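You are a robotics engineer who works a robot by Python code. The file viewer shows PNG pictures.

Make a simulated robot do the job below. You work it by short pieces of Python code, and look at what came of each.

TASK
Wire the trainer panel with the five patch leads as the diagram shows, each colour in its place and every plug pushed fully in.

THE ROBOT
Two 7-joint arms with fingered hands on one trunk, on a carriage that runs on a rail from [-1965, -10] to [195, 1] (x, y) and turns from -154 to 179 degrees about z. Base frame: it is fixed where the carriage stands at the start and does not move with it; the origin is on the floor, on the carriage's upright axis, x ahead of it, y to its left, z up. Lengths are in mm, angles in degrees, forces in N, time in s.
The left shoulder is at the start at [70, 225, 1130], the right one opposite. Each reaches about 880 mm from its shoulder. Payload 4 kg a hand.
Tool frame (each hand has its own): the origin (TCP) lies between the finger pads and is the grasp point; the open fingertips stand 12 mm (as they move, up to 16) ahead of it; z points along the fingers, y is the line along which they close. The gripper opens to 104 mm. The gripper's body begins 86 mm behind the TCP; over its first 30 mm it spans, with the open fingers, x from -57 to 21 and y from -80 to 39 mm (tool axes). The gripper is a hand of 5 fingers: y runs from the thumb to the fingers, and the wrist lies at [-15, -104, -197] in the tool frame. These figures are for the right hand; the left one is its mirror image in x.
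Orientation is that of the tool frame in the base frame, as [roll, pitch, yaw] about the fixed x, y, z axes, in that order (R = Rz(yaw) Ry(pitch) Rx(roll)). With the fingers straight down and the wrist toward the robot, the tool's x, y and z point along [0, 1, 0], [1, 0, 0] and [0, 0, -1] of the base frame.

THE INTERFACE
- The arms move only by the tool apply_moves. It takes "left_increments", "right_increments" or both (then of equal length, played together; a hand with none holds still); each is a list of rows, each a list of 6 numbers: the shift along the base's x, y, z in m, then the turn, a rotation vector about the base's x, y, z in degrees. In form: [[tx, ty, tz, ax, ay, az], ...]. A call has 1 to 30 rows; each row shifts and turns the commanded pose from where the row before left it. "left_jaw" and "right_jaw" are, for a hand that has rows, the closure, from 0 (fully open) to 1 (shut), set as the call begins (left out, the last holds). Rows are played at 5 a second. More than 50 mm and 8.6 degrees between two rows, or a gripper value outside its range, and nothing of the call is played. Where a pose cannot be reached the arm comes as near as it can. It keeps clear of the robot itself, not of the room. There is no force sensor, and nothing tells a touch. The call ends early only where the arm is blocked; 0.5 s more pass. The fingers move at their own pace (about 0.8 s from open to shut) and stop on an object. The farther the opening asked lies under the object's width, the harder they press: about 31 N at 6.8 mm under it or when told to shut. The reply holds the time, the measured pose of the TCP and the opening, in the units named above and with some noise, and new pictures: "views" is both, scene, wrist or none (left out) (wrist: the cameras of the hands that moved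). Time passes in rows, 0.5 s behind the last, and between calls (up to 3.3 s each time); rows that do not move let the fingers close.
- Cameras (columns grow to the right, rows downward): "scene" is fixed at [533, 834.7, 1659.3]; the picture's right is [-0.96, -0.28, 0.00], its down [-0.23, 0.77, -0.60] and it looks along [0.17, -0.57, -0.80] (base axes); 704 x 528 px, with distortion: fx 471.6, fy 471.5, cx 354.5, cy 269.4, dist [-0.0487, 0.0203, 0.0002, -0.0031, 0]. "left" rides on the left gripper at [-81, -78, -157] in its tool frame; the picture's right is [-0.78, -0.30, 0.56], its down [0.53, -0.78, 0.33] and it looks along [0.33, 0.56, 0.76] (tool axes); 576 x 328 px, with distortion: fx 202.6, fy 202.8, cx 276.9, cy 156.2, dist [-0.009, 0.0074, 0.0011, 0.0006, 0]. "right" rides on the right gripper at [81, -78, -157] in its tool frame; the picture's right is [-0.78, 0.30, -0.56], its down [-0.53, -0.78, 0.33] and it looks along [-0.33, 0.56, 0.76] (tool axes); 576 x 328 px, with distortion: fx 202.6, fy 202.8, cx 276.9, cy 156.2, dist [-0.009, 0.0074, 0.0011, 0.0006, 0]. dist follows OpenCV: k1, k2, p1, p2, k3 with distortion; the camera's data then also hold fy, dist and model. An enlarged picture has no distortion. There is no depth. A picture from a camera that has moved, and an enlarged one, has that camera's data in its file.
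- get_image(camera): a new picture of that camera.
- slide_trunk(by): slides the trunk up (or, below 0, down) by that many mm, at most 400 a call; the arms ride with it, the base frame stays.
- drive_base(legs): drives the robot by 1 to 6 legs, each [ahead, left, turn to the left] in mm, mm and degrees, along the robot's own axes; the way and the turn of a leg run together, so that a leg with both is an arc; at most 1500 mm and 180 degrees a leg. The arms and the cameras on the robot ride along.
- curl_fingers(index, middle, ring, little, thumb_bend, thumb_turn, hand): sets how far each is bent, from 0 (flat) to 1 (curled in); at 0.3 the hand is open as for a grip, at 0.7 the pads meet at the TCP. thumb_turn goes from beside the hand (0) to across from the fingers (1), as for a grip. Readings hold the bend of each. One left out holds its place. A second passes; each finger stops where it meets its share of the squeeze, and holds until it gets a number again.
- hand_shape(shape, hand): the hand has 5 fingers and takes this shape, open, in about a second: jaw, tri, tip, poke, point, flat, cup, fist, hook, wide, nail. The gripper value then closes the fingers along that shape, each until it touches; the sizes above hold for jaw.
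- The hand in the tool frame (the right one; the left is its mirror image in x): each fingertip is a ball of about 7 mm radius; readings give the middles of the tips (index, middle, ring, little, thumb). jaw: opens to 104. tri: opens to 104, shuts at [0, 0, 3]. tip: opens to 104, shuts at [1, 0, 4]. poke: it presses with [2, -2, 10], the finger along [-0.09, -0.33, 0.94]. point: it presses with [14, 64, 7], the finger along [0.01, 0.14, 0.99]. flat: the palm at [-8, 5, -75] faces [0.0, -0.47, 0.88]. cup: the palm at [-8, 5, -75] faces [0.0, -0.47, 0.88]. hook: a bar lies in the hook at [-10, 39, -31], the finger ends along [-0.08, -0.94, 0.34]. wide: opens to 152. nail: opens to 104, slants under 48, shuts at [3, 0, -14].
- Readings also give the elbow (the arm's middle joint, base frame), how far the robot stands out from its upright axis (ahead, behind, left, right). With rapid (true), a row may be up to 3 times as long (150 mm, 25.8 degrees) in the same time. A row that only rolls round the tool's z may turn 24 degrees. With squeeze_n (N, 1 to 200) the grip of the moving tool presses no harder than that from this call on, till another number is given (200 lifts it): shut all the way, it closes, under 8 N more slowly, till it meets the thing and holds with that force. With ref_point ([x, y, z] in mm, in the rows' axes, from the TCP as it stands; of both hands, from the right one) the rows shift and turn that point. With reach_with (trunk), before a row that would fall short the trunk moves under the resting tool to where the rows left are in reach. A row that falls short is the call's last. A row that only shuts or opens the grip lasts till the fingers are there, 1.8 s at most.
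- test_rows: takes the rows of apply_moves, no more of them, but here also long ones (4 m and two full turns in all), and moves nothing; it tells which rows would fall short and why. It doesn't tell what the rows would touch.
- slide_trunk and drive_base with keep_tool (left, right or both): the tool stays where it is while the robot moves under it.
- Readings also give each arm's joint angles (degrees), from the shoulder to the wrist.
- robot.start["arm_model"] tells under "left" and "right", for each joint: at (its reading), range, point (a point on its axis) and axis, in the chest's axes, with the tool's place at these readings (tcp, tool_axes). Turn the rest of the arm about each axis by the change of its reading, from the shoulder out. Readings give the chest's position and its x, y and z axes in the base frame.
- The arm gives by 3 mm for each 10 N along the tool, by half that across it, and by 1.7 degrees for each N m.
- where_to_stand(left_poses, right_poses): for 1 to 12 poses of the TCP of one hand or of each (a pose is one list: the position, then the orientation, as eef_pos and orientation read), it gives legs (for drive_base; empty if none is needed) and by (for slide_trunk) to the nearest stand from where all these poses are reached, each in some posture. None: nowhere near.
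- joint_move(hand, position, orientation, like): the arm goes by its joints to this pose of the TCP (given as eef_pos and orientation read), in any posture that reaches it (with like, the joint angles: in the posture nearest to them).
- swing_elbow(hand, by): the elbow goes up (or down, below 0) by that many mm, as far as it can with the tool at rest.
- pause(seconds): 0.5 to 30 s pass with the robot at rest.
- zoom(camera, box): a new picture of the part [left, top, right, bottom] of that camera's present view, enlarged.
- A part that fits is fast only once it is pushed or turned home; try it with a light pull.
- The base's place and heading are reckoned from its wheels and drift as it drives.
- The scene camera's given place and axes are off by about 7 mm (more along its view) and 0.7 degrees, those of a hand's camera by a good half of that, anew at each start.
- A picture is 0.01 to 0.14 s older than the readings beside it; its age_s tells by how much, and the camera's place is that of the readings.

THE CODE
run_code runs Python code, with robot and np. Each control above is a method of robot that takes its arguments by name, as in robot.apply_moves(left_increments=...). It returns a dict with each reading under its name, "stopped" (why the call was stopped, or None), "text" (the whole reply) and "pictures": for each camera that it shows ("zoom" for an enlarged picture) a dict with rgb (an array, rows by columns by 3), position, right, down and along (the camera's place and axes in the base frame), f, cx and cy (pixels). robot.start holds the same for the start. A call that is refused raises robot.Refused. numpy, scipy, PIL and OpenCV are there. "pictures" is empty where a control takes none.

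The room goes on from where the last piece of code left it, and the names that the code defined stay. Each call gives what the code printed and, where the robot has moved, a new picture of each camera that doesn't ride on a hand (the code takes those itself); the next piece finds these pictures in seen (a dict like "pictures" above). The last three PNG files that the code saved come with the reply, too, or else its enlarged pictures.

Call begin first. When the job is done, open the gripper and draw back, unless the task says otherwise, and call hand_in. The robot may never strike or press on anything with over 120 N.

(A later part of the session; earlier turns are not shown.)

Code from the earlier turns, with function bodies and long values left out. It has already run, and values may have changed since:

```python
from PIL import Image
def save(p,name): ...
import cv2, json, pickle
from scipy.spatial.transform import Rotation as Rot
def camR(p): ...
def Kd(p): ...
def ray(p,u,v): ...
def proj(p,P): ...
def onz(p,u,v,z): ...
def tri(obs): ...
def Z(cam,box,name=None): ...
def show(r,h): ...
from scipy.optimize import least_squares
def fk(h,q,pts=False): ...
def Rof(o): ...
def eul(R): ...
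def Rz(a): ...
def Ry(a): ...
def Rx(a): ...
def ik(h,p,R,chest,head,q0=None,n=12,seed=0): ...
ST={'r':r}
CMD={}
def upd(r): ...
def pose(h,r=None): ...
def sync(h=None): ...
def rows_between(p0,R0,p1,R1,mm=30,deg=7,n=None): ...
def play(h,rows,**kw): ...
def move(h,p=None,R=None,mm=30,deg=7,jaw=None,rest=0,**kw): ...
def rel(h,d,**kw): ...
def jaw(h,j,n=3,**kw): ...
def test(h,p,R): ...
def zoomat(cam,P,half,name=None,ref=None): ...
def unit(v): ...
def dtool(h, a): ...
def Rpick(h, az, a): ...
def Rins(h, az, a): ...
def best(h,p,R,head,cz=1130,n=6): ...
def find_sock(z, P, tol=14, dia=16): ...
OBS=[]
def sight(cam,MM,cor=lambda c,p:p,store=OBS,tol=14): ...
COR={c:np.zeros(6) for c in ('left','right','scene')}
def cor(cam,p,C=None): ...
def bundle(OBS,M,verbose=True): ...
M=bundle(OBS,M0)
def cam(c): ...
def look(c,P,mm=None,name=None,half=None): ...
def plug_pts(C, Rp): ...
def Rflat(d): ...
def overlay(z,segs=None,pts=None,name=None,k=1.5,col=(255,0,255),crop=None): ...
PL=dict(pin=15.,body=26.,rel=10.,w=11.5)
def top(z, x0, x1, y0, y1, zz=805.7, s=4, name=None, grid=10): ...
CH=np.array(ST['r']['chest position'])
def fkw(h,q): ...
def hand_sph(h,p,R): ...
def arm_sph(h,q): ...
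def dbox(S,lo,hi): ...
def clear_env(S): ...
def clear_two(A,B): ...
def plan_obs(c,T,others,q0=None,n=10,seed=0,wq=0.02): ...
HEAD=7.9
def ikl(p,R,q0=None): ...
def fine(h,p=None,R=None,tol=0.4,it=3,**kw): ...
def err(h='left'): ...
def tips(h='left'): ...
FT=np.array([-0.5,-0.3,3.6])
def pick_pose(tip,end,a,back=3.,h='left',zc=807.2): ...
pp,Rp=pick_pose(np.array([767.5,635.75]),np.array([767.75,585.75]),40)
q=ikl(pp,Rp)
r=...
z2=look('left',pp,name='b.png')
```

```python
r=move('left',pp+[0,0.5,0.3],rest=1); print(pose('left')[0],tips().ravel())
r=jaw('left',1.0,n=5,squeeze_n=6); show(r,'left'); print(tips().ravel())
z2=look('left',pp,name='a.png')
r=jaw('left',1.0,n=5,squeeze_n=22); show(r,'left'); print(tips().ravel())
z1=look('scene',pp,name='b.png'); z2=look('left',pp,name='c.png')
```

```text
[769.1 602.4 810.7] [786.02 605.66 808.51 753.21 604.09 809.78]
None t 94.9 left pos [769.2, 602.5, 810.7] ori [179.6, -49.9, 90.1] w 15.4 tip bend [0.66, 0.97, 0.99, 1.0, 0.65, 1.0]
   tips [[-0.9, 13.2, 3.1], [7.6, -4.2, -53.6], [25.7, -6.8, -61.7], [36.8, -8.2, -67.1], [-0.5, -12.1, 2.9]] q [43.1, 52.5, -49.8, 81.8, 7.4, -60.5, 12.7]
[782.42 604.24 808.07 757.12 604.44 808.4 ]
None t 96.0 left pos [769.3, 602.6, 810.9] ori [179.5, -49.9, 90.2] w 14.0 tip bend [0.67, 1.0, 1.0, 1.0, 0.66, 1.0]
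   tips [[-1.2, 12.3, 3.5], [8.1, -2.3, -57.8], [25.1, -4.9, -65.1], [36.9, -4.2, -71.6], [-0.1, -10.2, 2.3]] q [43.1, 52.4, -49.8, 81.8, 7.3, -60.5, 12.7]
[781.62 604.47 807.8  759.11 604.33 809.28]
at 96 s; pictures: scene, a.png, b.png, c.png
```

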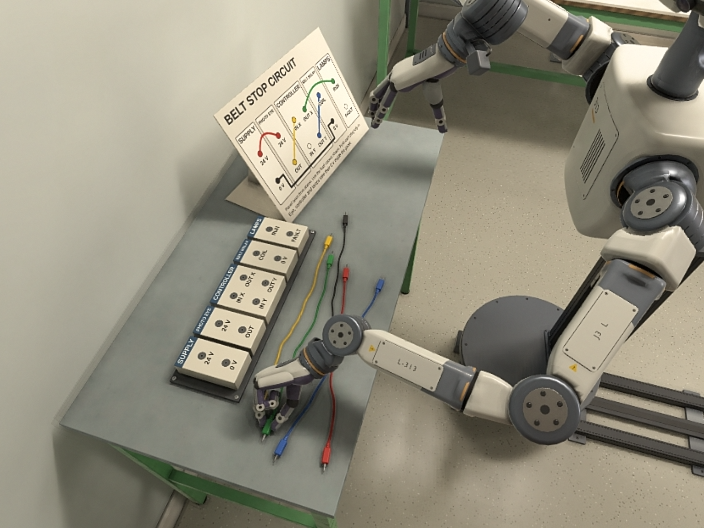

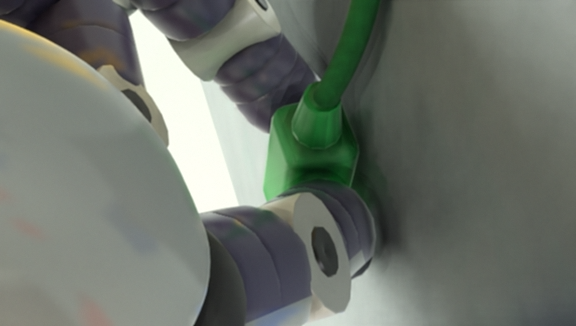

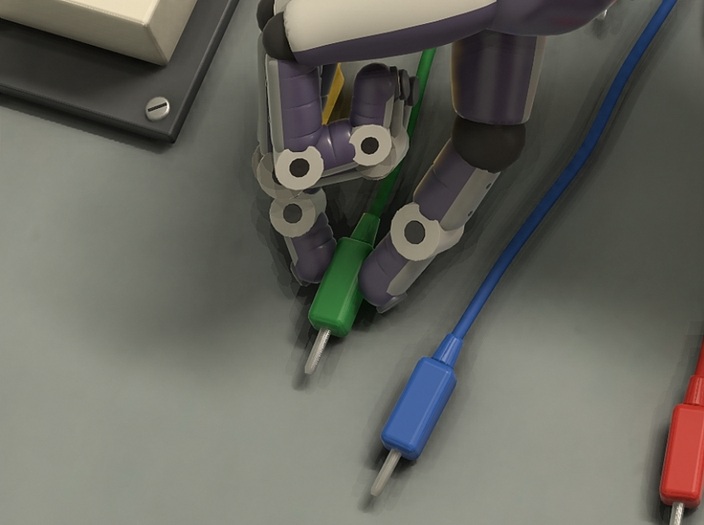

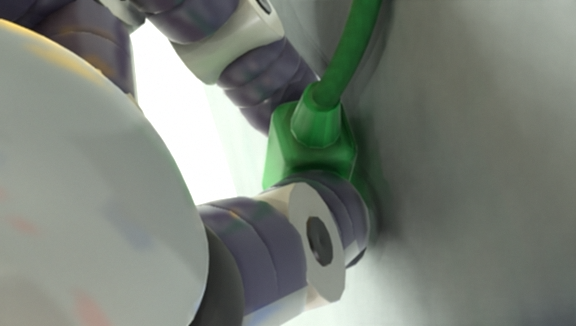

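```python
r=rel('left',[0,-3,20],mm=5); r=rel('left',[0,-30,50],mm=12,rest=2); show(r,'left')
P=pose('left')[0]
z1=look('scene',P,name='a.png'); z2=look('left',P,name='b.png')
```

```text
None t 98.9 left pos [768.5, 570.3, 880.1] ori [179.6, -49.7, 90.2] w 12.8 tip bend [0.67, 1.0, 1.0, 1.0, 0.67, 1.0]
   tips [[-1.1, 11.3, 3.1], [7.8, -2.2, -57.9], [26.3, -4.9, -66.2], [36.9, -4.2, -71.6], [0.7, -11.0, 2.1]] q [48.0, 53.8, -49.1, 91.2, 11.6, -71.5, 9.2]
at 99 s; pictures: scene, a.png, b.png
```

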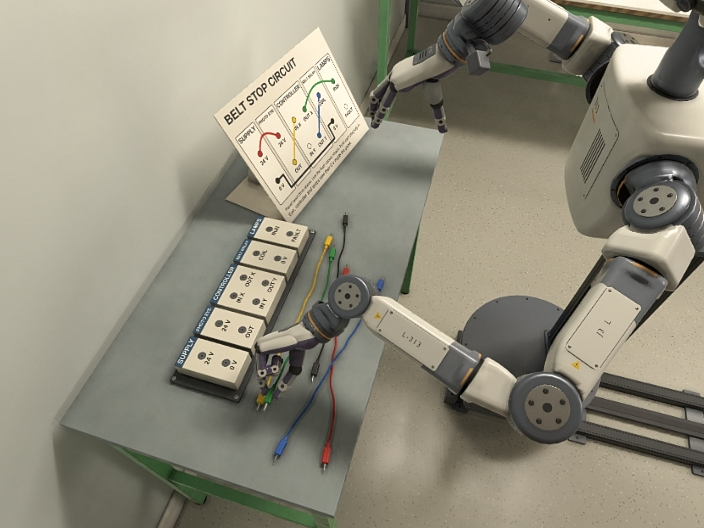

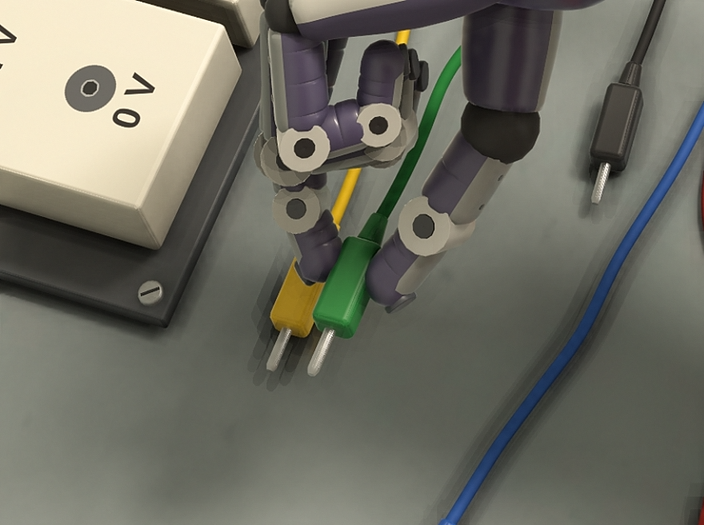

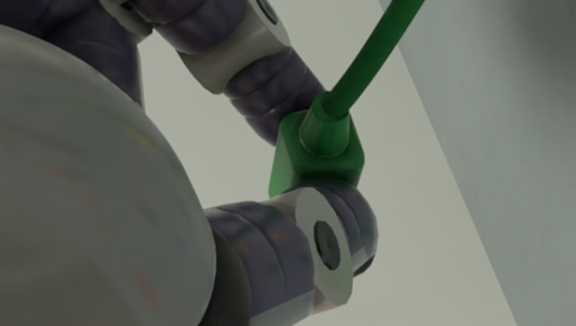

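```python
Ri=Rins('left',-25,40)
print(test('left',[860,470,940],Ri))
r=move('left',[790,520,930],mm=15)
r=move('left',[860,470,940],Ri,mm=12,deg=5,rest=3); show(r,'left'); print(r['left_elbow'])
P=pose('left')[0]
z1=look('scene',P,name='a.png'); z2=look('left',P,name='b.png'); save(cam('right'),'c.png')
```

```text
every row is in reach
left fingertips at the last pose, as now bent (base frame): [[868.0, 478.0, 938.0], [820.0, 486.0, 979.0], [802.0, 491.0, 973.0], [791.0, 496.0, 970.0], [857.0, 459.0, 938.0]]
None t 105.3 left pos [861.6, 468.6, 941.5] ori [179.7, 40.5, 155.3] w 11.8 tip bend [0.67, 1.0, 1.0, 1.0, 0.67, 1.0]
   tips [[-1.3, 11.8, 2.5], [7.8, -2.2, -57.9], [26.3, -4.9, -66.2], [36.9, -4.2, -71.6], [0.5, -10.6, 1.8]] q [41.8, 31.2, -12.7, 87.1, 15.5, -74.1, 78.8]
[413.0, 433.8, 924.0]
at 105 s; pictures: scene, a.png, b.png, c.png
```

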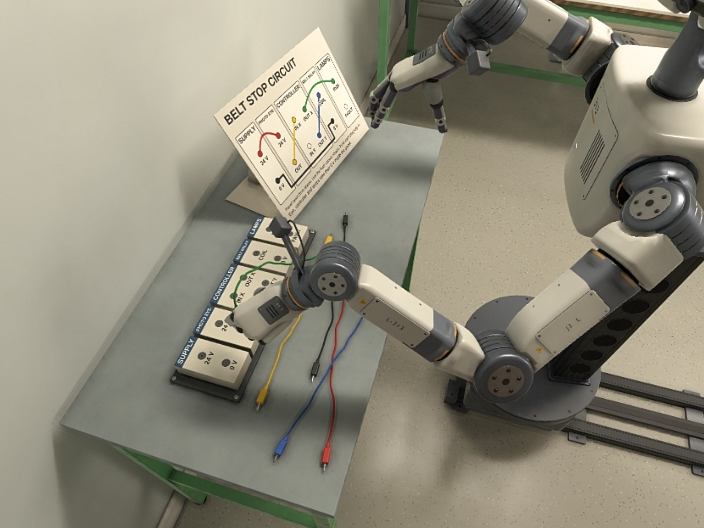

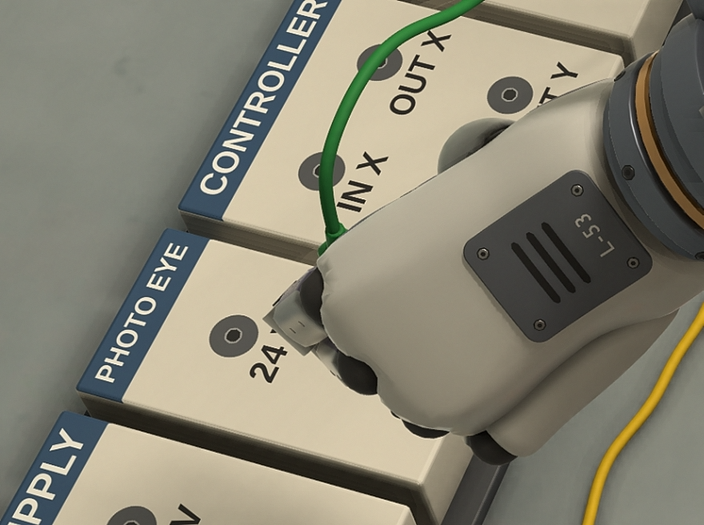

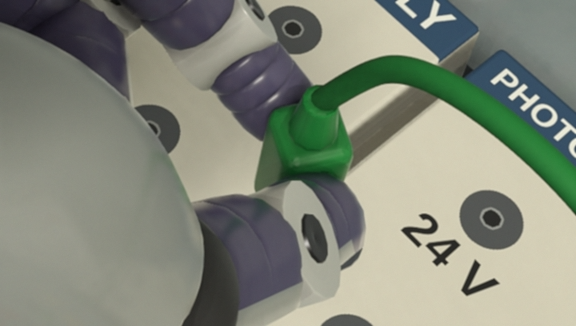

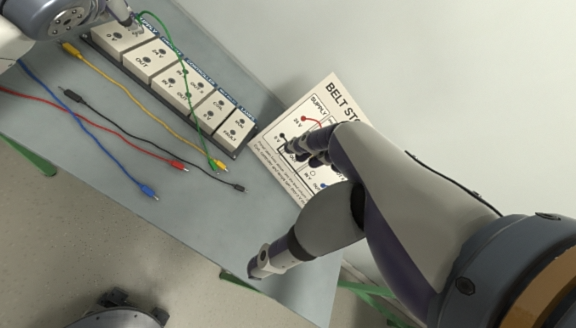

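```python
qr=np.array(ST['r']['right_joint angles'])
ql=ikl(M['OUTX']+[0,0,25],Rins('left',-25,40)); OL=arm_sph('left',ql)
for c in ([700,90,930.],[650,120,960.]):
  print(c)
  for o in plan_obs(np.array(c),M['OUTX']+[0,0,20],OL,n=14,q0=qr,wq=0.003)[:6]:
    S=arm_sph('right',o[1]); print(round(o[0],1),o[1].round(),o[2].round(),np.round(eul(o[3])),'z',o[3][:,2],'cam',o[4].round(),'elb',o[5].round(),clear_env(S).min(1).round(),clear_two(S,OL).min().round())
```

```text
[700, 90, 930.0]
0.2 [ 51.  18. -59.  94. -13. -12.  -7.] [ 834.  190. 1027.] [ 97.  68. 119.] z [ 0.92  0.38 -0.05] cam [700.  90. 930.] elb [ 560. -263.  932.] [ 75. 150. 169. 282.] 40.0
0.2 [ 47.  17. -53.  90. -12.   1.   5.] [ 837.  187. 1025.] [ 99.  51. 129.] z [ 0.84  0.53 -0.1 ] cam [700.  90. 930.] elb [ 547. -259.  914.] [ 63. 149. 164. 278.] 55.0
0.2 [ 46.  17. -52.  91.  -5.  -1.  -5.] [ 838.  184. 1026.] [ 99.  53. 127.] z [ 0.87  0.49 -0.09] cam [700.  90. 930.] elb [ 545. -258.  912.] [ 62. 149. 163. 277.] 56.0
0.2 [ 53.  20. -62.  94. -30.  -9.  15.] [ 829.  193. 1031.] [ 95.  65. 120.] z [ 0.9   0.43 -0.03] cam [700.  90. 930.] elb [ 566. -271.  943.] [ 85. 150. 176. 287.] 40.0
0.2 [ 44.  15. -48.  90.  -4.  -1.  -3.] [ 847.  175. 1022.] [101.  47. 127.] z [ 0.87  0.48 -0.12] cam [700.  90. 930.] elb [ 535. -253.  900.] [ 56. 149. 151. 268.] 67.0
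0.2 [ 49.  17. -54.  88. -44.   6.  39.] [ 826.  203. 1022.] [101.  53. 136.] z [ 0.79  0.6  -0.12] cam [700.  90. 930.] elb [ 555. -257.  924.] [ 69. 149. 173. 288.] 40.0
[650, 120, 960.0]
0.2 [ 42.  10. -49. 101.  -6. -22. -13.] [ 806.  197. 1045.] [105.  53. 123.] z [ 0.92  0.35 -0.16] cam [650. 120. 960.] elb [ 528. -225.  889.] [ 51. 185. 204. 310.] 40.0
0.2 [ 39.   9. -45. 101.  -4. -22. -16.] [ 809.  191. 1043.] [106.  50. 123.] z [ 0.92  0.35 -0.17] cam [650. 120. 960.] elb [ 516. -217.  878.] [ 51. 183. 198. 306.] 45.0
0.2 [ 38.   7. -44. 102.  -0. -24. -27.] [ 806.  194. 1046.] [106.  56. 121.] z [ 0.94  0.31 -0.15] cam [650. 120. 960.] elb [ 512. -205.  874.] [ 51. 186. 203. 309.] 40.0
0.2 [ 40.  10. -46. 100.  -7. -20.  -7.] [ 811.  190. 1040.] [106.  46. 124.] z [ 0.91  0.38 -0.19] cam [650. 120. 960.] elb [ 519. -224.  881.] [ 51. 180. 195. 304.] 47.0
0.2 [ 36.   6. -41. 101.  -4. -21. -16.] [ 815.  181. 1039.] [107.  45. 122.] z [ 0.92  0.34 -0.2 ] cam [650. 120. 960.] elb [ 501. -207.  864.] [ 55. 177. 188. 300.] 54.0
0.2 [ 40.  11. -47.  99. -15. -18.   8.] [ 816.  185. 1033.] [107.  39. 126.] z [ 0.88  0.41 -0.23] cam [650. 120. 960.] elb [ 520. -232.  881.] [ 51. 172. 186. 299.] 54.0
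at 105 s; pictures: none, as the robot has not moved
```

```python
r=upd(robot.hand_shape(shape='fist',hand='right')); sync('right')
r=move('right',[580,0,1180]); show(r,'right')
Ro=Rof([101,47,127])
o=ik('right',[640,-20,1150],Ro,CH,HEAD,q0=np.array([44,15,-48,90,-4,-1,-3.])); print(o)
r=upd(robot.joint_move(hand='right',position=[640,-20,1150],orientation=[101,47,127],like=[float(x) for x in o[0][1]])); sync('right'); show(r,'right'); print(r['right_elbow'])
print(test('right',[835,160,1022],Ro))
```

```text
None t 108.7 right pos [579.8, -0.6, 1179.4] ori [180.0, 0.0, 98.0] w 0.0 fist bend [1.0, 1.0, 1.0, 1.0, 0.86, 0.85]
   tips [[5.9, -5.1, -58.6], [-9.7, -7.7, -58.1], [-24.2, -8.7, -62.7], [-36.8, -10.5, -66.6], [20.4, 17.7, -18.9]] q [128.2, 31.3, -78.2, 121.0, -82.8, 100.0, -89.5]
[]
Traceback (most recent call last):
  File "code25", line 6, in <module>
    r=upd(robot.joint_move(hand='right',position=[640,-20,1150],orientation=[101,47,127],like=[float(x) for x in o[0][1]])); sync('right'); show(r,'right'); print(r['right_elbow'])
                                                                                                                 ~^^^
IndexError: list index out of range
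at 109 s; pictures: scene
```

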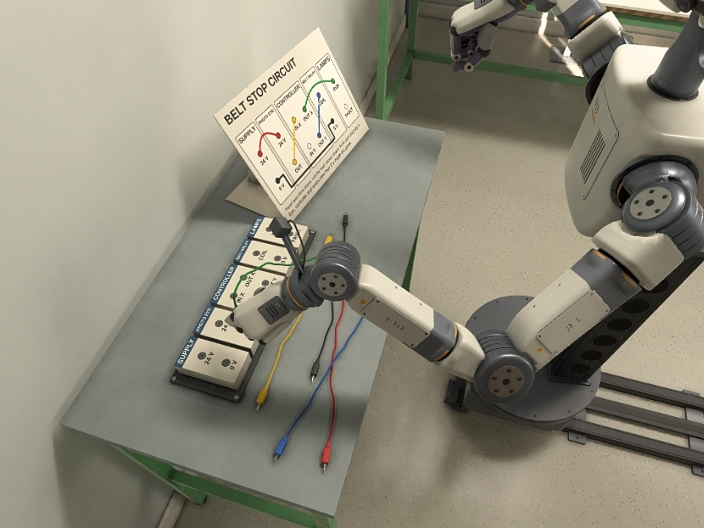

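```python
qr=np.array(ST['r']['right_joint angles']); OLn=arm_sph('left',np.array(ST['r']['left_joint angles']))
for p in ([720,40,1160],[740,80,1140],[700,100,1160]):
    o=ik('right',p,Ro,CH,HEAD,q0=np.array([44,15,-48,90,-4,-1,-3.])); print(p,o)
    if o:
        print(np.array([[clear_env(arm_sph('right',qr+(o[0][1]-qr)*t)).min(),clear_two(arm_sph('right',qr+(o[0][1]-qr)*t),OLn).min(),*fkw('right',qr+(o[0][1]-qr)*t)[0]] for t in np.linspace(0,1,7)]).round().T)
```

```text
[720, 40, 1160] [(12, array([ 47.,  42., -41., 132.,  15., -25.,   1.]), array([ 516., -402.,  963.]), array([ 584., -135., 1127.]))]
[[ 367.  338.  332.  269.  210.  162.  136.]
 [ 317.  245.  195.  218.  276.  333.  323.]
 [ 579.  494.  431.  444.  530.  642.  717.]
 [   1.   71.  111.  119.  105.   78.   45.]
 [1180. 1151. 1200. 1279. 1320. 1279. 1162.]]
[740, 80, 1140] [(18, array([ 48.,  36., -46., 126.,   6., -24.,   4.]), array([ 533., -366.,  951.]), array([ 604.,  -95., 1107.]))]
[[ 367.  336.  330.  269.  205.  148.  110.]
 [ 317.  246.  191.  208.  261.  294.  287.]
 [ 579.  501.  444.  458.  544.  658.  739.]
 [   1.   77.  125.  142.  135.  111.   78.]
 [1180. 1149. 1193. 1266. 1304. 1263. 1143.]]
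[700, 100, 1160] [(12, array([ 53.,  33., -50., 132.,   2., -34.,   9.]), array([ 551., -350.,  963.]), array([ 564.,  -75., 1127.]))]
[[ 367.  336.  334.  281.  218.  159.  111.]
 [ 317.  238.  176.  187.  236.  295.  269.]
 [ 579.  496.  428.  432.  509.  617.  695.]
 [   1.   82.  132.  150.  146.  128.  101.]
 [1180. 1148. 1191. 1267. 1311. 1278. 1168.]]
at 109 s; pictures: none, as the robot has not moved
```

```python
r=upd(robot.joint_move(hand='right',position=[740,80,1140],orientation=[101,47,127],like=[48,36,-46,126,6,-24,4])); sync('right'); show(r,'right'); print(r['right_elbow'])
print(test('right',[835,165,1025],Ro))
r=move('right',[835,165,1025],Ro,mm=20,rest=2); show(r,'right'); print(r['right_elbow']); show(r,'left')
save(cam('right'),'a.png'); P=pose('left')[0]
z3=look('right',P-[0,0,10],name='b.png'); z2=look('left',P,name='c.png')
```

```text
Traceback (most recent call last):
  File "code27", line 2, in <module>
    r=upd(robot.joint_move(hand='right',position=[740,80,1140],orientation=[101,47,127],like=[48,36,-46,126,6,-24,4])); sync('right'); show(r,'right'); print(r['right_elbow'])
          ~~~~~~~~~~~~~~~~^^^^^^^^^^^^^^^^^^^^^^^^^^^^^^^^^^^^^^^^^^^^^^^^^^^^^^^^^^^^^^^^^^^^^^^^^^^^^^^^^^^^^^^^^^^
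Refused: it found no way there; nothing moved
at 109 s; pictures: scene
```

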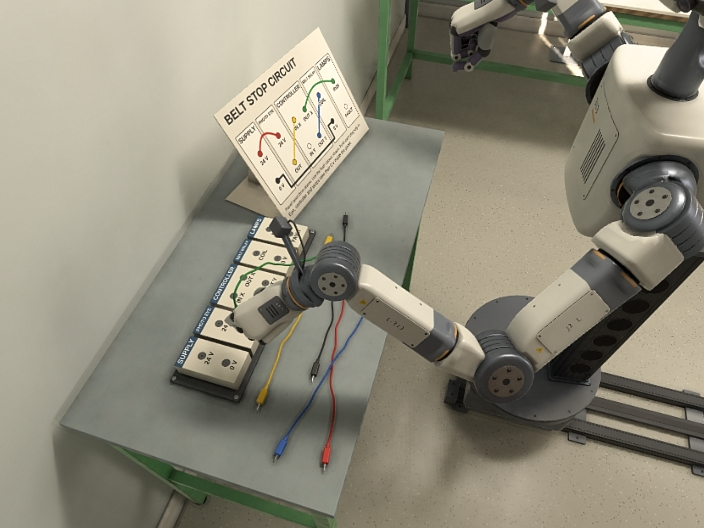

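```python
print(test('right',[740,80,1140],Ro))
p0,R0_=CMD['right']; q=qr.copy()
for t in np.linspace(0.1,1,10):
    R=Rot.from_rotvec(Rot.from_matrix(Ro@R0_.T).as_rotvec()*t).as_matrix()@R0_
    o=ik('right',p0+(np.array([740,80,1140])-p0)*t,R,CH,HEAD,q0=q)
    if o: q=o[0][1]; print(round(t,1),q,o[0][2],clear_env(arm_sph('right',q)).min().round())
    else: print(t,None)
```

```text
right hand would fall short: row 7, 8, 9, 10 (row 7: joint 5 at its end (1 is at the shoulder); short by 5.0 mm and 3.0 degrees; another posture of the arm reaches the last pose; with reach_with the robot looks for a place from which the rows are in reach)
right fingertips at the last pose, as now bent (base frame): [[689.0, 53.0, 1140.0], [697.0, 43.0, 1150.0], [700.0, 31.0, 1160.0], [701.0, 21.0, 1169.0], [711.0, 95.0, 1140.0]]
0.1 [137.  32. -89. 125. -88.  89. -93.] [ 512. -347. 1349.] 361.0
0.2 [135.  33. -89. 129. -99.  86. -95.] [ 519. -348. 1341.] 361.0
0.3 [ 132.   33.  -91.  133. -111.   84.  -96.] [ 528. -351. 1329.] 348.0
0.4 [ 129.   35.  -92.  136. -124.   82.  -99.] [ 538. -355. 1312.] 355.0
0.5 [ 123.   36.  -94.  139. -139.   79. -102.] [ 551. -362. 1287.] 341.0
0.6 [ 115.   39.  -93.  140. -154.   76. -109.] [ 566. -372. 1245.] 344.0
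0.7000000000000001 None
0.8 None
0.9 None
1.0 None
at 109 s; pictures: scene
```

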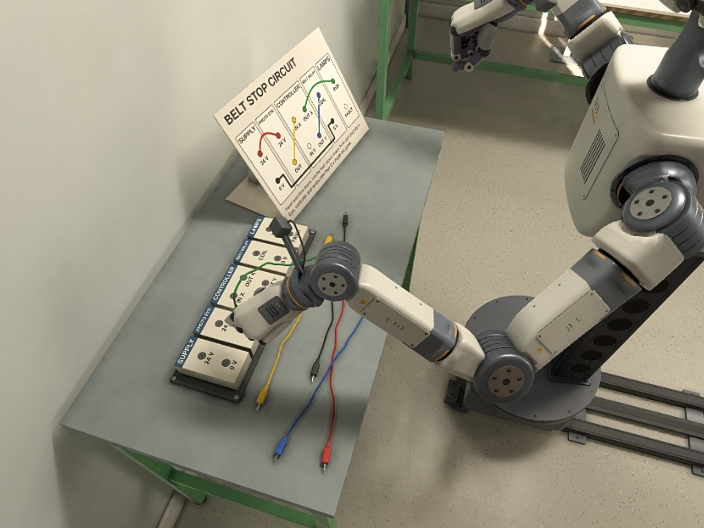

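```python
way=[qr,np.array([112,35,-72,105,-60,55,-65.]),np.array([85,38,-60,108,-30,10,-35.]),np.array([62,38,-52,118,-5,-18,-8.]),np.array([48,36,-46,126,6,-24,4.])]
ok=True
for a,b in zip(way[:-1],way[1:]):
    c=np.array([[clear_env(arm_sph('right',a+(b-a)*t)).min(),clear_two(arm_sph('right',a+(b-a)*t),OLn).min()] for t in np.linspace(0,1,6)]).min(0)
    print(c,fkw('right',b)[0]); ok&=c.min()>90
if ok:
    for b in way[1:]:
        p,R,_=fkw('right',b)
        r=upd(robot.joint_move(hand='right',position=[float(x) for x in p],orientation=eul(R),like=[float(x) for x in b])); sync('right'); print(r['right_eef_pos'],r['right_joint angles'])
```

```text
[366.62 297.55] [ 590.54  140.13 1289.14]
[258.03 295.52] [ 705.18  101.86 1368.08]
[158.2  306.67] [ 782.5    65.87 1222.96]
[109.65 286.9 ] [ 738.62   78.09 1142.87]
[590.1, 140.2, 1288.8] [131.5, 36.4, -96.5, 104.9, -38.2, 42.3, -79.5]
Traceback (most recent call last):
  File "code29", line 10, in <module>
    r=upd(robot.joint_move(hand='right',position=[float(x) for x in p],orientation=eul(R),like=[float(x) for x in b])); sync('right'); print(r['right_eef_pos'],r['right_joint angles'])
          ~~~~~~~~~~~~~~~~^^^^^^^^^^^^^^^^^^^^^^^^^^^^^^^^^^^^^^^^^^^^^^^^^^^^^^^^^^^^^^^^^^^^^^^^^^^^^^^^^^^^^^^^^^^
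Refused: it found no way there; nothing moved
at 111 s; pictures: scene
```

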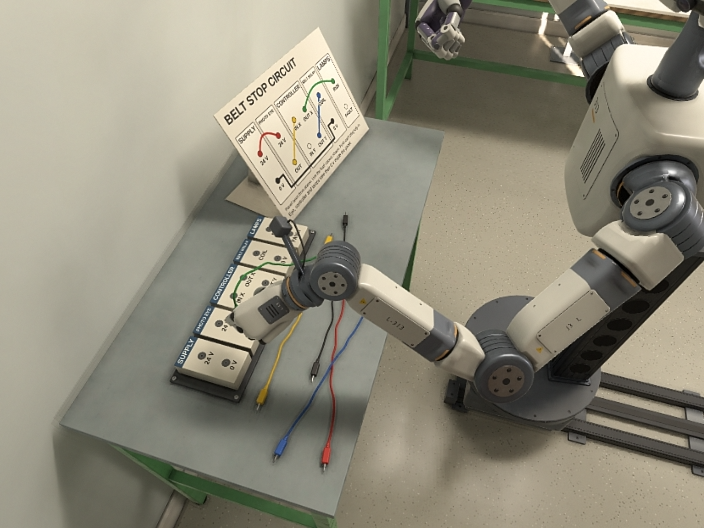

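```python
qr=np.array(ST['r']['right_joint angles']); print(ST['r']['right_elbow'])
def qrows(h,qs,n=10):
    rows=[]; p0,R0=fkw(h,qs[0])[:2]
    for a,b in zip(qs[:-1],qs[1:]):
        for t in np.linspace(0,1,n+1)[1:]:
            p,R,_=fkw(h,a+(b-a)*t); rows+=rows_between(p0,R0,p,R,mm=45,deg=8); p0,R0=p,R
    return rows
q2=np.array([110,36,-85,105,-30,-20,-70.]); q3=np.array([48,36,-46,126,6,-24,4.])
for qs in ([qr,q2],[qr,q2,q3],[qr,q3]):
    rows=qrows('right',qs,6); print(len(rows),fkw('right',qs[-1])[0]); print(robot.test_rows(right_increments=rows[:30])['text'])
```

```text
[529.0, -364.3, 1317.7]
12 [ 726.9   112.48 1434.27]
every row is in reach
right fingertips at the last pose, as now bent (base frame): [[732.0, 73.0, 1388.0], [718.0, 81.0, 1383.0], [706.0, 86.0, 1374.0], [697.0, 89.0, 1366.0], [756.0, 101.0, 1418.0]]
36 [ 738.62   78.09 1142.87]
every row is in reach
right fingertips at the last pose, as now bent (base frame): [[711.0, 67.0, 1188.0], [709.0, 60.0, 1203.0], [704.0, 52.0, 1215.0], [699.0, 46.0, 1225.0], [738.0, 106.0, 1191.0]]
29 [ 738.62   78.09 1142.87]
every row is in reach
right fingertips at the last pose, as now bent (base frame): [[688.0, 49.0, 1141.0], [695.0, 38.0, 1151.0], [699.0, 27.0, 1161.0], [699.0, 17.0, 1170.0], [710.0, 91.0, 1141.0]]
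at 111 s; pictures: scene
```

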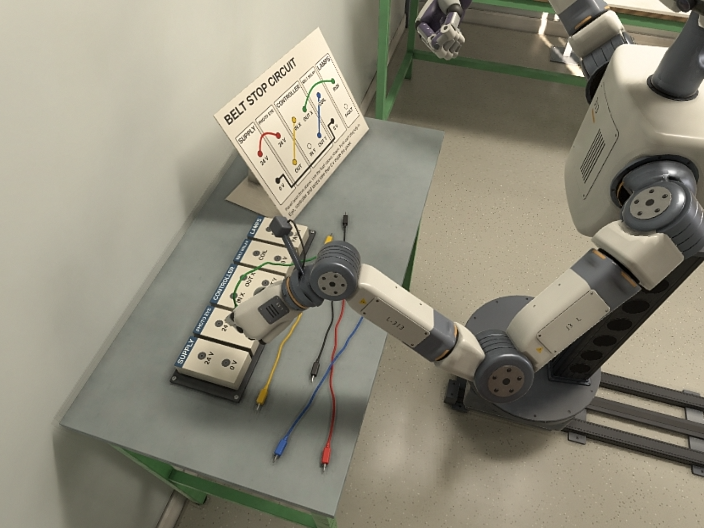

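```python
print(min(clear_env(arm_sph('right',qr+(q3-qr)*t)).min() for t in np.linspace(0,1,12)))
r=play('right',qrows('right',[qr,q3],6)); sync('right'); show(r,'right'); print(r['right_elbow'])
print(test('right',[835,165,1025],Ro))
```

```text
109.6545121894506
None t 117.1 right pos [738.1, 77.4, 1140.6] ori [100.1, 46.9, 126.6] w 0.0 fist bend [1.0, 1.0, 1.0, 1.0, 0.86, 0.85]
   tips [[5.9, -5.1, -58.6], [-9.7, -7.7, -58.1], [-24.2, -8.7, -62.7], [-36.8, -10.5, -66.6], [20.4, 17.7, -18.9]] q [39.7, 27.7, -35.2, 125.8, 24.8, -26.7, -22.2]
[515.3, -329.1, 905.9]
every row is in reach
right fingertips at the last pose, as now bent (base frame): [[785.0, 137.0, 1025.0], [792.0, 127.0, 1035.0], [795.0, 115.0, 1046.0], [796.0, 106.0, 1054.0], [807.0, 179.0, 1025.0]]
at 117 s; pictures: scene
```

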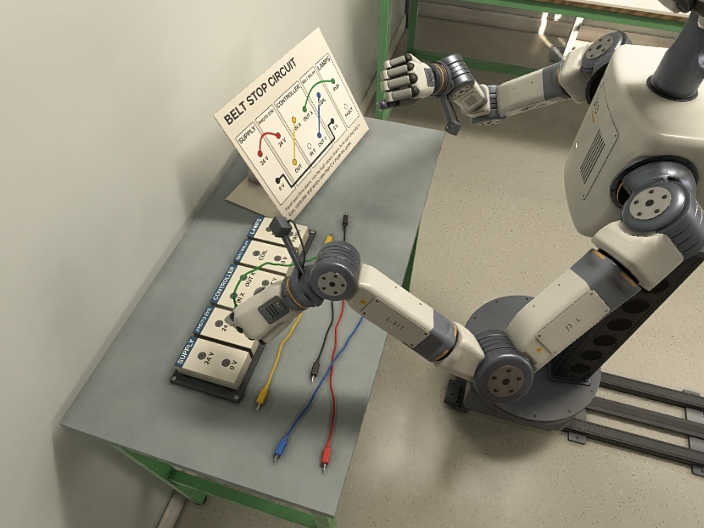

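```python
def status():
    r=ST['r']; A=arm_sph('left',np.array(r['left_joint angles'])); B=arm_sph('right',np.array(r['right_joint angles']))
    return dict(L=clear_env(A[4:]).min().round(),R=clear_env(B).min().round(),LR=clear_two(A,B).min().round())
def gmove(h,p,R=None,step=50,lim=22,**kw):
    p0,R0=CMD[h]; R=R0 if R is None else R; p=np.array(p,float); rv=Rot.from_matrix(R@R0.T).as_rotvec()
    t=test(h,p,R)
    if not t.startswith('every'): raise RuntimeError(t)
    n=max(1,int(np.ceil(max(np.linalg.norm(p-p0)/step,np.degrees(np.linalg.norm(rv))/(step*0.4)))))
    for i in range(1,n+1):
        s0=status(); r=move(h,p0+(p-p0)*i/n,Rot.from_rotvec(rv*i/n).as_matrix()@R0,**kw); s=status()
        if r['stopped'] or any(s[k]<lim and s[k]<s0[k]-1 for k in ('R','LR')) or (s['L']<5 and s['L']<s0['L']-1): raise RuntimeError(f'halted {s} {r["stopped"]}')
    return r
r=gmove('right',[835,165,1025],Ro,mm=20); show(r,'right'); print(r['right_elbow'],status()); show(r,'left')
save(cam('right'),'a.png'); P=pose('left')[0]
z3=look('right',P-[0,0,10],name='b.png'); z2=look('left',P,name='c.png')
```

```text
off target right [ 2.67 -0.5  -1.5 ] 0.2 | clock: 118.1
  off target right [ 2.95 -0.9   0.8 ] 0.4 | clock: 119.2
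  off target right [ 3.23 -0.9   0.8 ] 0.3 | clock: 120.3
None t 121.3 right pos [837.5, 164.8, 1026.4] ori [100.9, 47.1, 126.7] w 0.0 fist bend [1.0, 1.0, 1.0, 1.0, 0.86, 0.85]
   tips [[5.9, -5.1, -58.6], [-9.7, -7.7, -58.1], [-24.2, -8.7, -62.7], [-36.8, -10.5, -66.6], [20.4, 17.7, -18.9]] q [41.8, 16.2, -46.5, 94.3, 19.7, -3.9, -28.2]
[529.5, -261.5, 892.4] {'L': np.float64(153.0), 'R': np.float64(55.0), 'LR': np.float64(207.0)}
None t 121.3 left pos [861.5, 467.6, 941.9] ori [179.7, 40.3, 155.2] w 13.0 tip bend [0.67, 1.0, 1.0, 1.0, 0.66, 1.0]
   tips [[-1.0, 11.6, 3.1], [7.8, -2.2, -57.9], [26.3, -4.9, -66.2], [36.9, -4.2, -71.6], [0.0, -10.4, 1.1]] q [41.8, 31.2, -12.7, 87.2, 15.4, -74.1, 78.8]
at 121 s; pictures: scene, a.png, b.png, c.png
```

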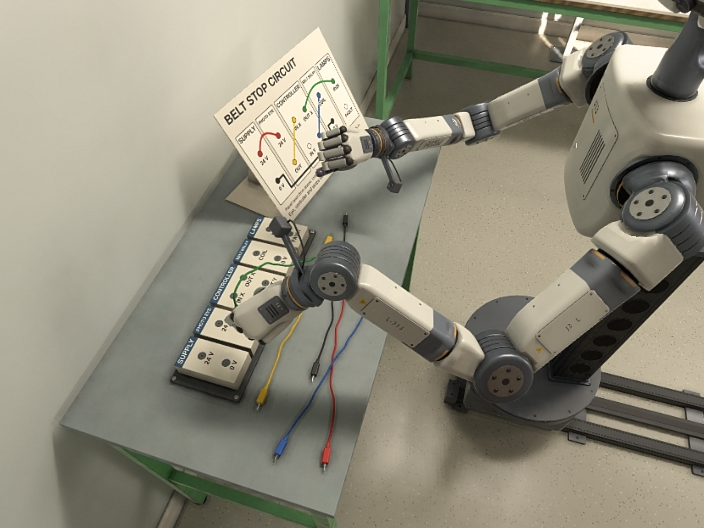

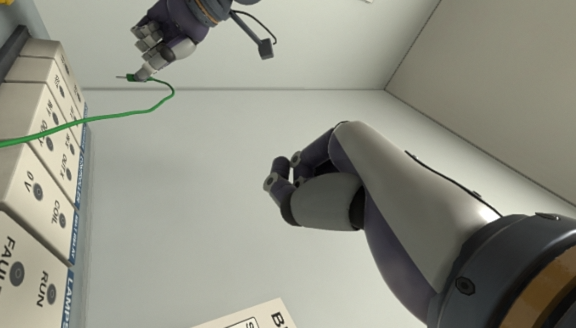

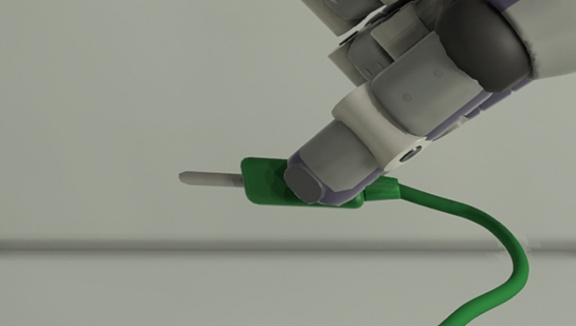

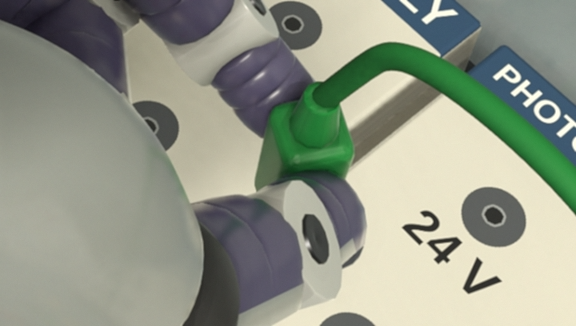

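```python
def virt(z,P,mm=45,size=(800,600),up=(0,0,1.)):
    o=np.array(z['position']); al=unit(np.array(P)-o); rt=unit(np.cross(al,up)); dn=np.cross(al,rt)
    f=size[0]/2/(mm/np.linalg.norm(np.array(P)-o)); v=dict(position=o,right=rt,down=dn,along=al,f=f,cx=size[0]/2,cy=size[1]/2)
    Hm=Kd(v)[0]@camR(v).T@camR(z)@np.linalg.inv(Kd(z)[0])
    v['rgb']=cv2.warpPerspective(np.ascontiguousarray(z['rgb']).astype(np.uint8),Hm,size,flags=cv2.INTER_CUBIC); return v
def plug_full(C,Rp):
    b=PL['body']/2; segs=list(plug_pts(C,Rp))
    for zz,rr in ((-b,3.7),(-b-PL['rel'],2.7)):
        c=[np.array([rr*np.cos(t),rr*np.sin(t),zz])@Rp.T+C for t in np.linspace(0,2*np.pi,13)]; segs+=[np.array(s) for s in zip(c[:-1],c[1:])]
    return segs
def fit_plug(obs,C0,R0,prior=(5,5,5,8,8,8)):
    # obs: (view,u,v,model point)
    def f(x):
        R=R0@Rot.from_rotvec(np.radians(x[3:])).as_matrix(); res=[]
        for z,u,v,m in obs:
            o,w=ray(z,u,v); res+=list(np.cross(R@np.array(m,float)+C0+x[:3]-o,w)/0.3)
        return np.r_[res,x/np.array(prior)]
    s=least_squares(f,np.zeros(6)); print('res',np.linalg.norm(s.fun[:-6].reshape(-1,3),axis=1)*0.3)
    return C0+s.x[:3],R0@Rot.from_rotvec(np.radians(s.x[3:])).as_matrix()
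TIP=(0,0,28.); END=(0,0,-23.); REAR=(0,0,-13.); FRONT=(0,0,13.)
def nominal(h,a,back=3.):
    p,R=pose(h); d=dtool(h,a); y=np.array([0,1.,0]); x=np.cross(y,d); up=-np.array(Rpick(h,0,a)).T@np.array([0,0,-1.])
    return p+R@(FT+d*back-up*2.5),R@np.array([x,y,d]).T
C0,Rp0=nominal('left',40)
C,Rg=fit_plug([(z3,179,177,TIP),(z3,400,188,END),(z2,316,97,END),(z2,313,139,REAR)],C0,Rp0)
print(C,Rg[:,2],C-C0)
a=overlay(z2,plug_full(C,Rg),name='a.png',k=2); b=overlay(virt(z3,C),plug_full(C,Rg),name='b.png',k=1)
Image.fromarray(z2['rgb']).crop((220,50,400,230)).resize((900,900),Image.BICUBIC).save('c.png')
```

```text
res [0.39 1.54 0.94 0.85]
[863.93 463.32 935.53] [-0.09 -0.19 -0.98] [-2.21 -1.85 -0.96]
at 121 s; pictures: a.png, b.png, c.png
```

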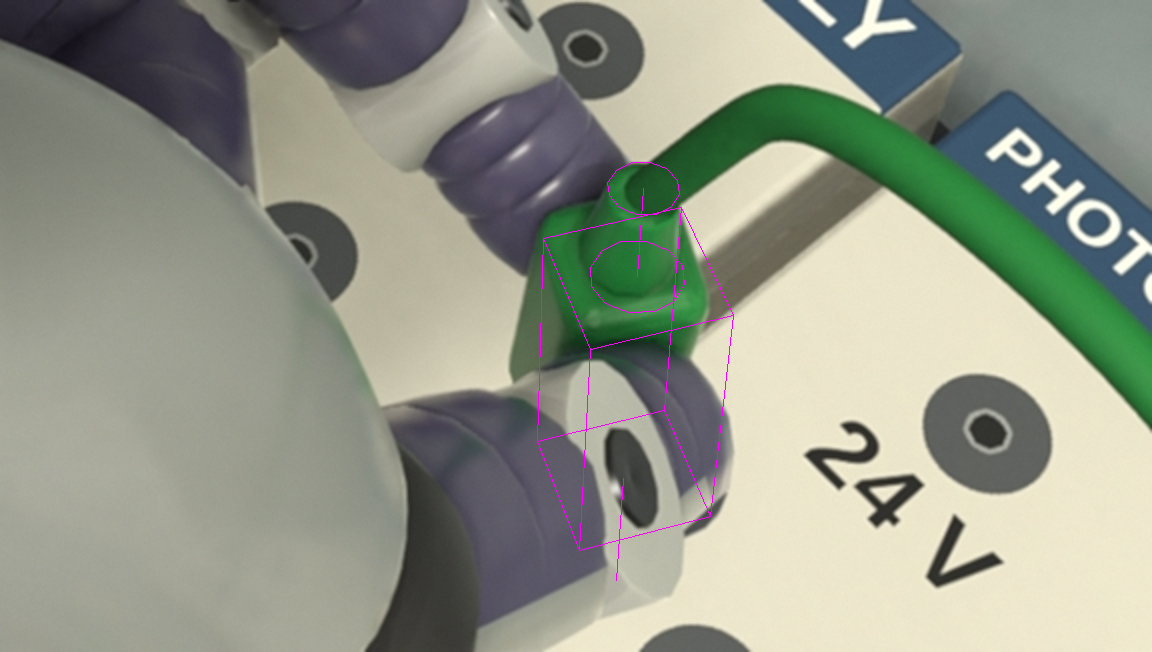

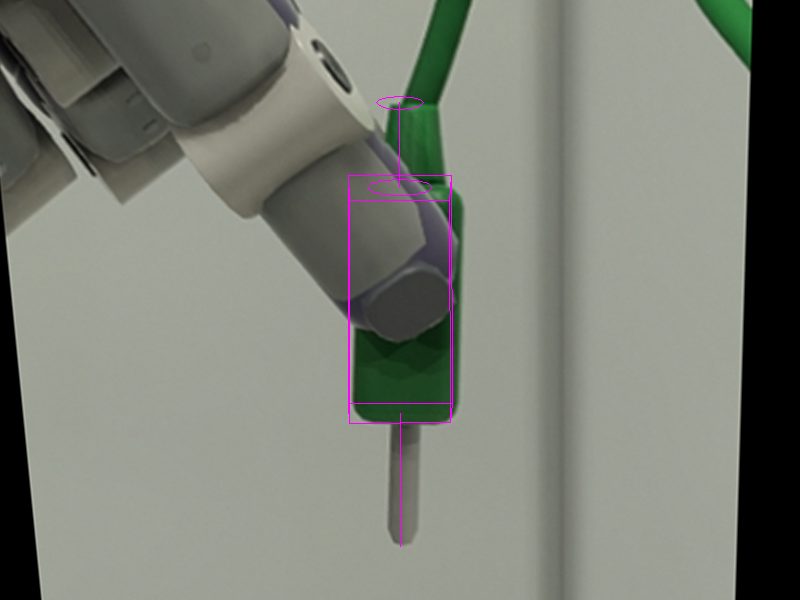

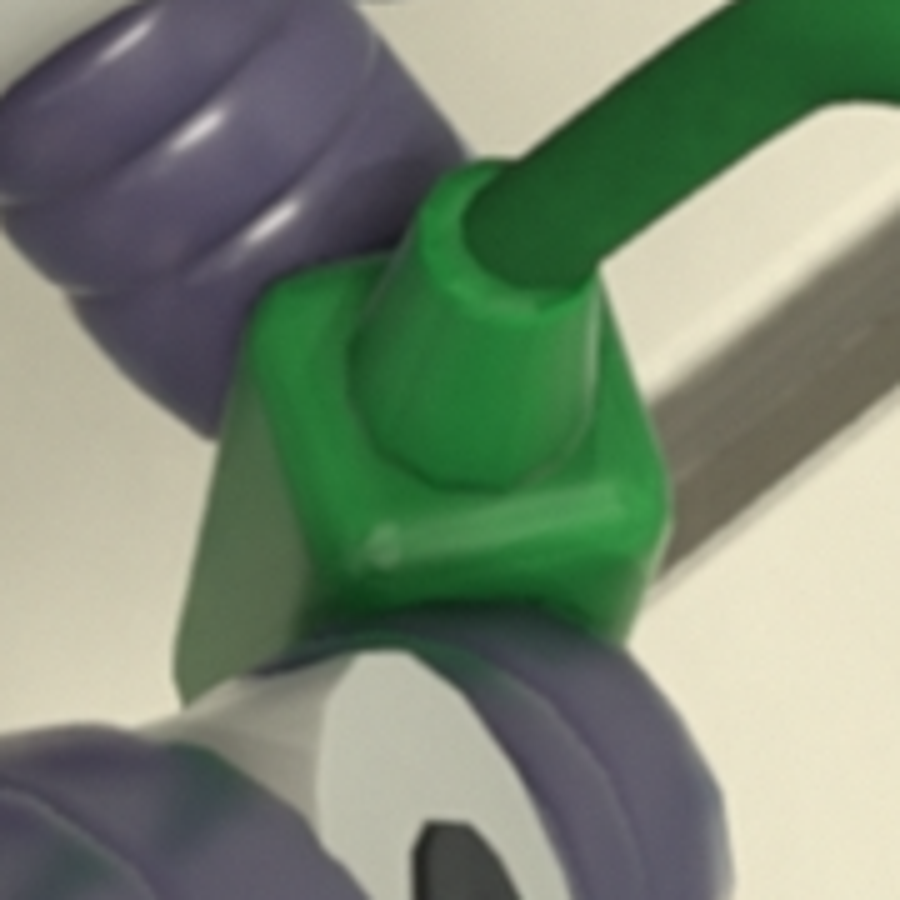

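```python
tipw=C+Rg@np.array(TIP); tgt=M['OUTX']+[0,0,25]
r=move('left',CMD['left'][0]+np.r_[(tgt-tipw)[:2],0],mm=12); r=rel('left',[0,0,(tgt-tipw)[2]],mm=10,rest=2); show(r,'left'); print(status())
P=pose('left')[0]
oA=[]; print(sight('right',M,cor,oA,tol=8)); zA=zoomat('right',P-[0,0,12],48,ref=cam('right'))
OBS+=oA
r=gmove('right',[790,150,1120],Ry(15)@Ro,mm=20); r=upd(robot.pause(seconds=0.5)); print(status())
oB=[]; print(sight('right',M,cor,oB,tol=8)); zB=zoomat('right',P-[0,0,12],48,ref=cam('right'))
OBS+=oB
oL=[]; print(sight('left',M,cor,oL,tol=6)); zL=zoomat('left',P,48,ref=cam('left'))
save(virt(cor('right',zA),P-[0,0,20],60),'a.png'); save(virt(cor('right',zB),P-[0,0,20],60),'b.png'); save(cam('left'),'c.png')
```

```text
None t 125.6 left pos [932.8, 350.0, 898.7] ori [179.7, 40.5, 155.1] w 13.0 tip bend [0.67, 1.0, 1.0, 1.0, 0.66, 1.0]
   tips [[-1.0, 11.6, 3.1], [7.8, -2.2, -57.9], [26.3, -4.9, -66.2], [36.9, -4.2, -71.6], [0.0, -10.4, 1.1]] q [47.7, 16.3, -22.7, 74.7, 1.3, -70.2, 88.1]
{'L': np.float64(114.0), 'R': np.float64(55.0), 'LR': np.float64(76.0)}
[('S24', 15.9), ('S0', 15.9), ('P24', 16.3), ('OUT', 16.3), ('INX', 16.1), ('INY', 16.5), ('OUTX', 16.0), ('OUTY', 16.0), ('R0V', 16.1), ('RUN', 16.1), ('FAULT', 16.1)]
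{'L': np.float64(114.0), 'R': np.float64(63.0), 'LR': np.float64(112.0)}
[('S24', 15.8), ('S0', 15.8), ('OUT', 16.2), ('INX', 15.9), ('INY', 16.1), ('OUTX', 15.8), ('OUTY', 15.9), ('COIL', 15.9)]
[('OUTY', 15.9), ('COIL', 16.0), ('R0V', 16.0)]
at 129 s; pictures: scene, a.png, b.png, c.png
```

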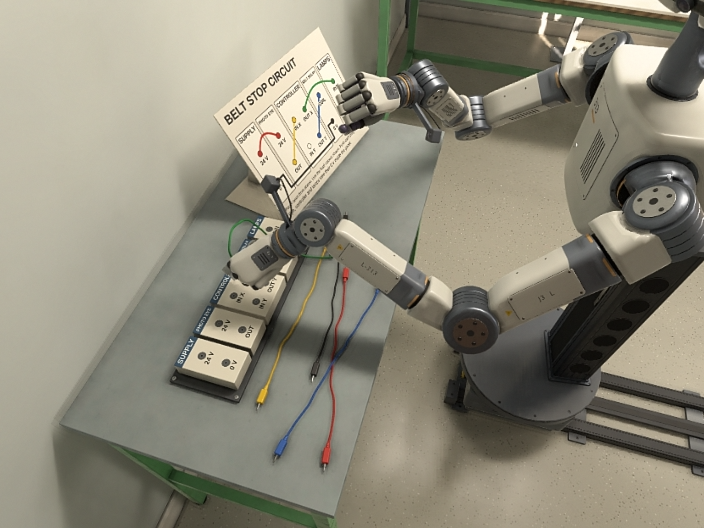

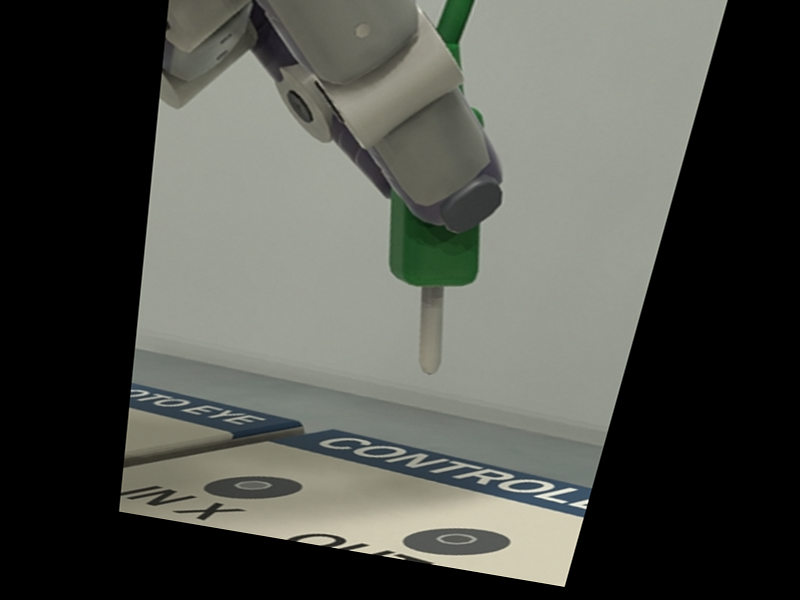

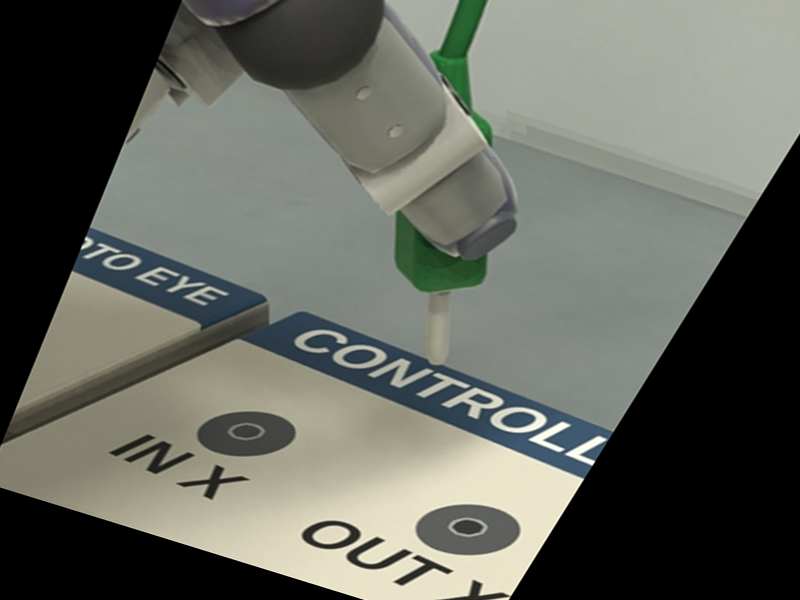

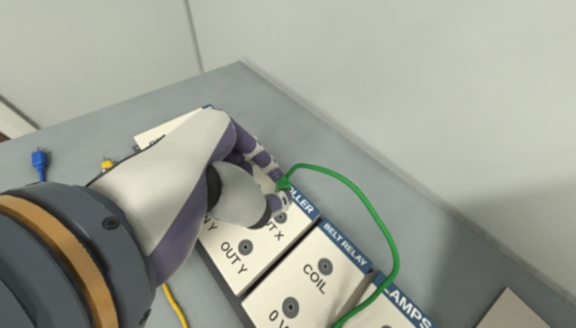

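```python
def fit_cam(obs,c0,prior,sig=0.12):
    pre=[(camR(z),np.array(z['position']),np.array([(uv[0]-z['cx'])/z['f'],(uv[1]-z['cy'])/z['f'],1]),M[k]) for cam_,z,uv,k,vi in obs]
    def f(x):
        RR=Rot.from_rotvec(np.radians(x[3:])).as_matrix(); res=[]
        for R,o,n,P in pre:
            Q=(P-(o+R@x[:3]))@(R@RR); res+=list((Q[:2]-n[:2]*Q[2])/sig)
        return np.r_[res,(x-c0)/np.array(prior)]
    s=least_squares(f,c0,loss='soft_l1'); return s.x,(float(np.sqrt((s.fun[:-6]**2).mean())*sig) if pre else 0.)
c,e=fit_cam([o for o in OBS if o[0]=='right'],np.zeros(6),[4,4,4,.4,.4,.4],0.5); print(c,e); COR['right']=c
def reg(camn,obs,z):
    c,e=fit_cam(obs,COR[camn],[1.5,1.5,1.5,.2,.2,.2]); print(camn,len(obs),'reg',c-COR[camn],round(e,2)); return cor(camn,z,{camn:c})
vA=virt(cor('right',zA),P-[0,0,20],60); vB=virt(cor('right',zB),P-[0,0,20],60)
COR_old=None
zAr=reg('right',oA,zA); zBr=reg('right',oB,zB); zLr=reg('left',oL,zL)
def pinview(z,T,name,mm=22): 
    v=virt(z,T,mm,size=(600,700)); save(v,name); return v
T0=M['OUTX']+[0,0,38]
vA=pinview(zAr,T0,'a.png',30); vB=pinview(zBr,T0,'b.png',30); save(zL,'c.png')
```

```text
[-4.3  -2.93  1.68 -0.12 -0.04  0.36] 0.6605640116357525
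right 11 reg [-0.18  0.72 -0.33  0.32  0.03 -0.19] 0.07
right 8 reg [ 0.26 -0.32 -0.9   0.27  0.04 -0.13] 0.06
left 3 reg [-0.11  1.04  0.9  -0.03 -0.05 -0.04] 0.01
at 129 s; pictures: a.png, b.png, c.png
```

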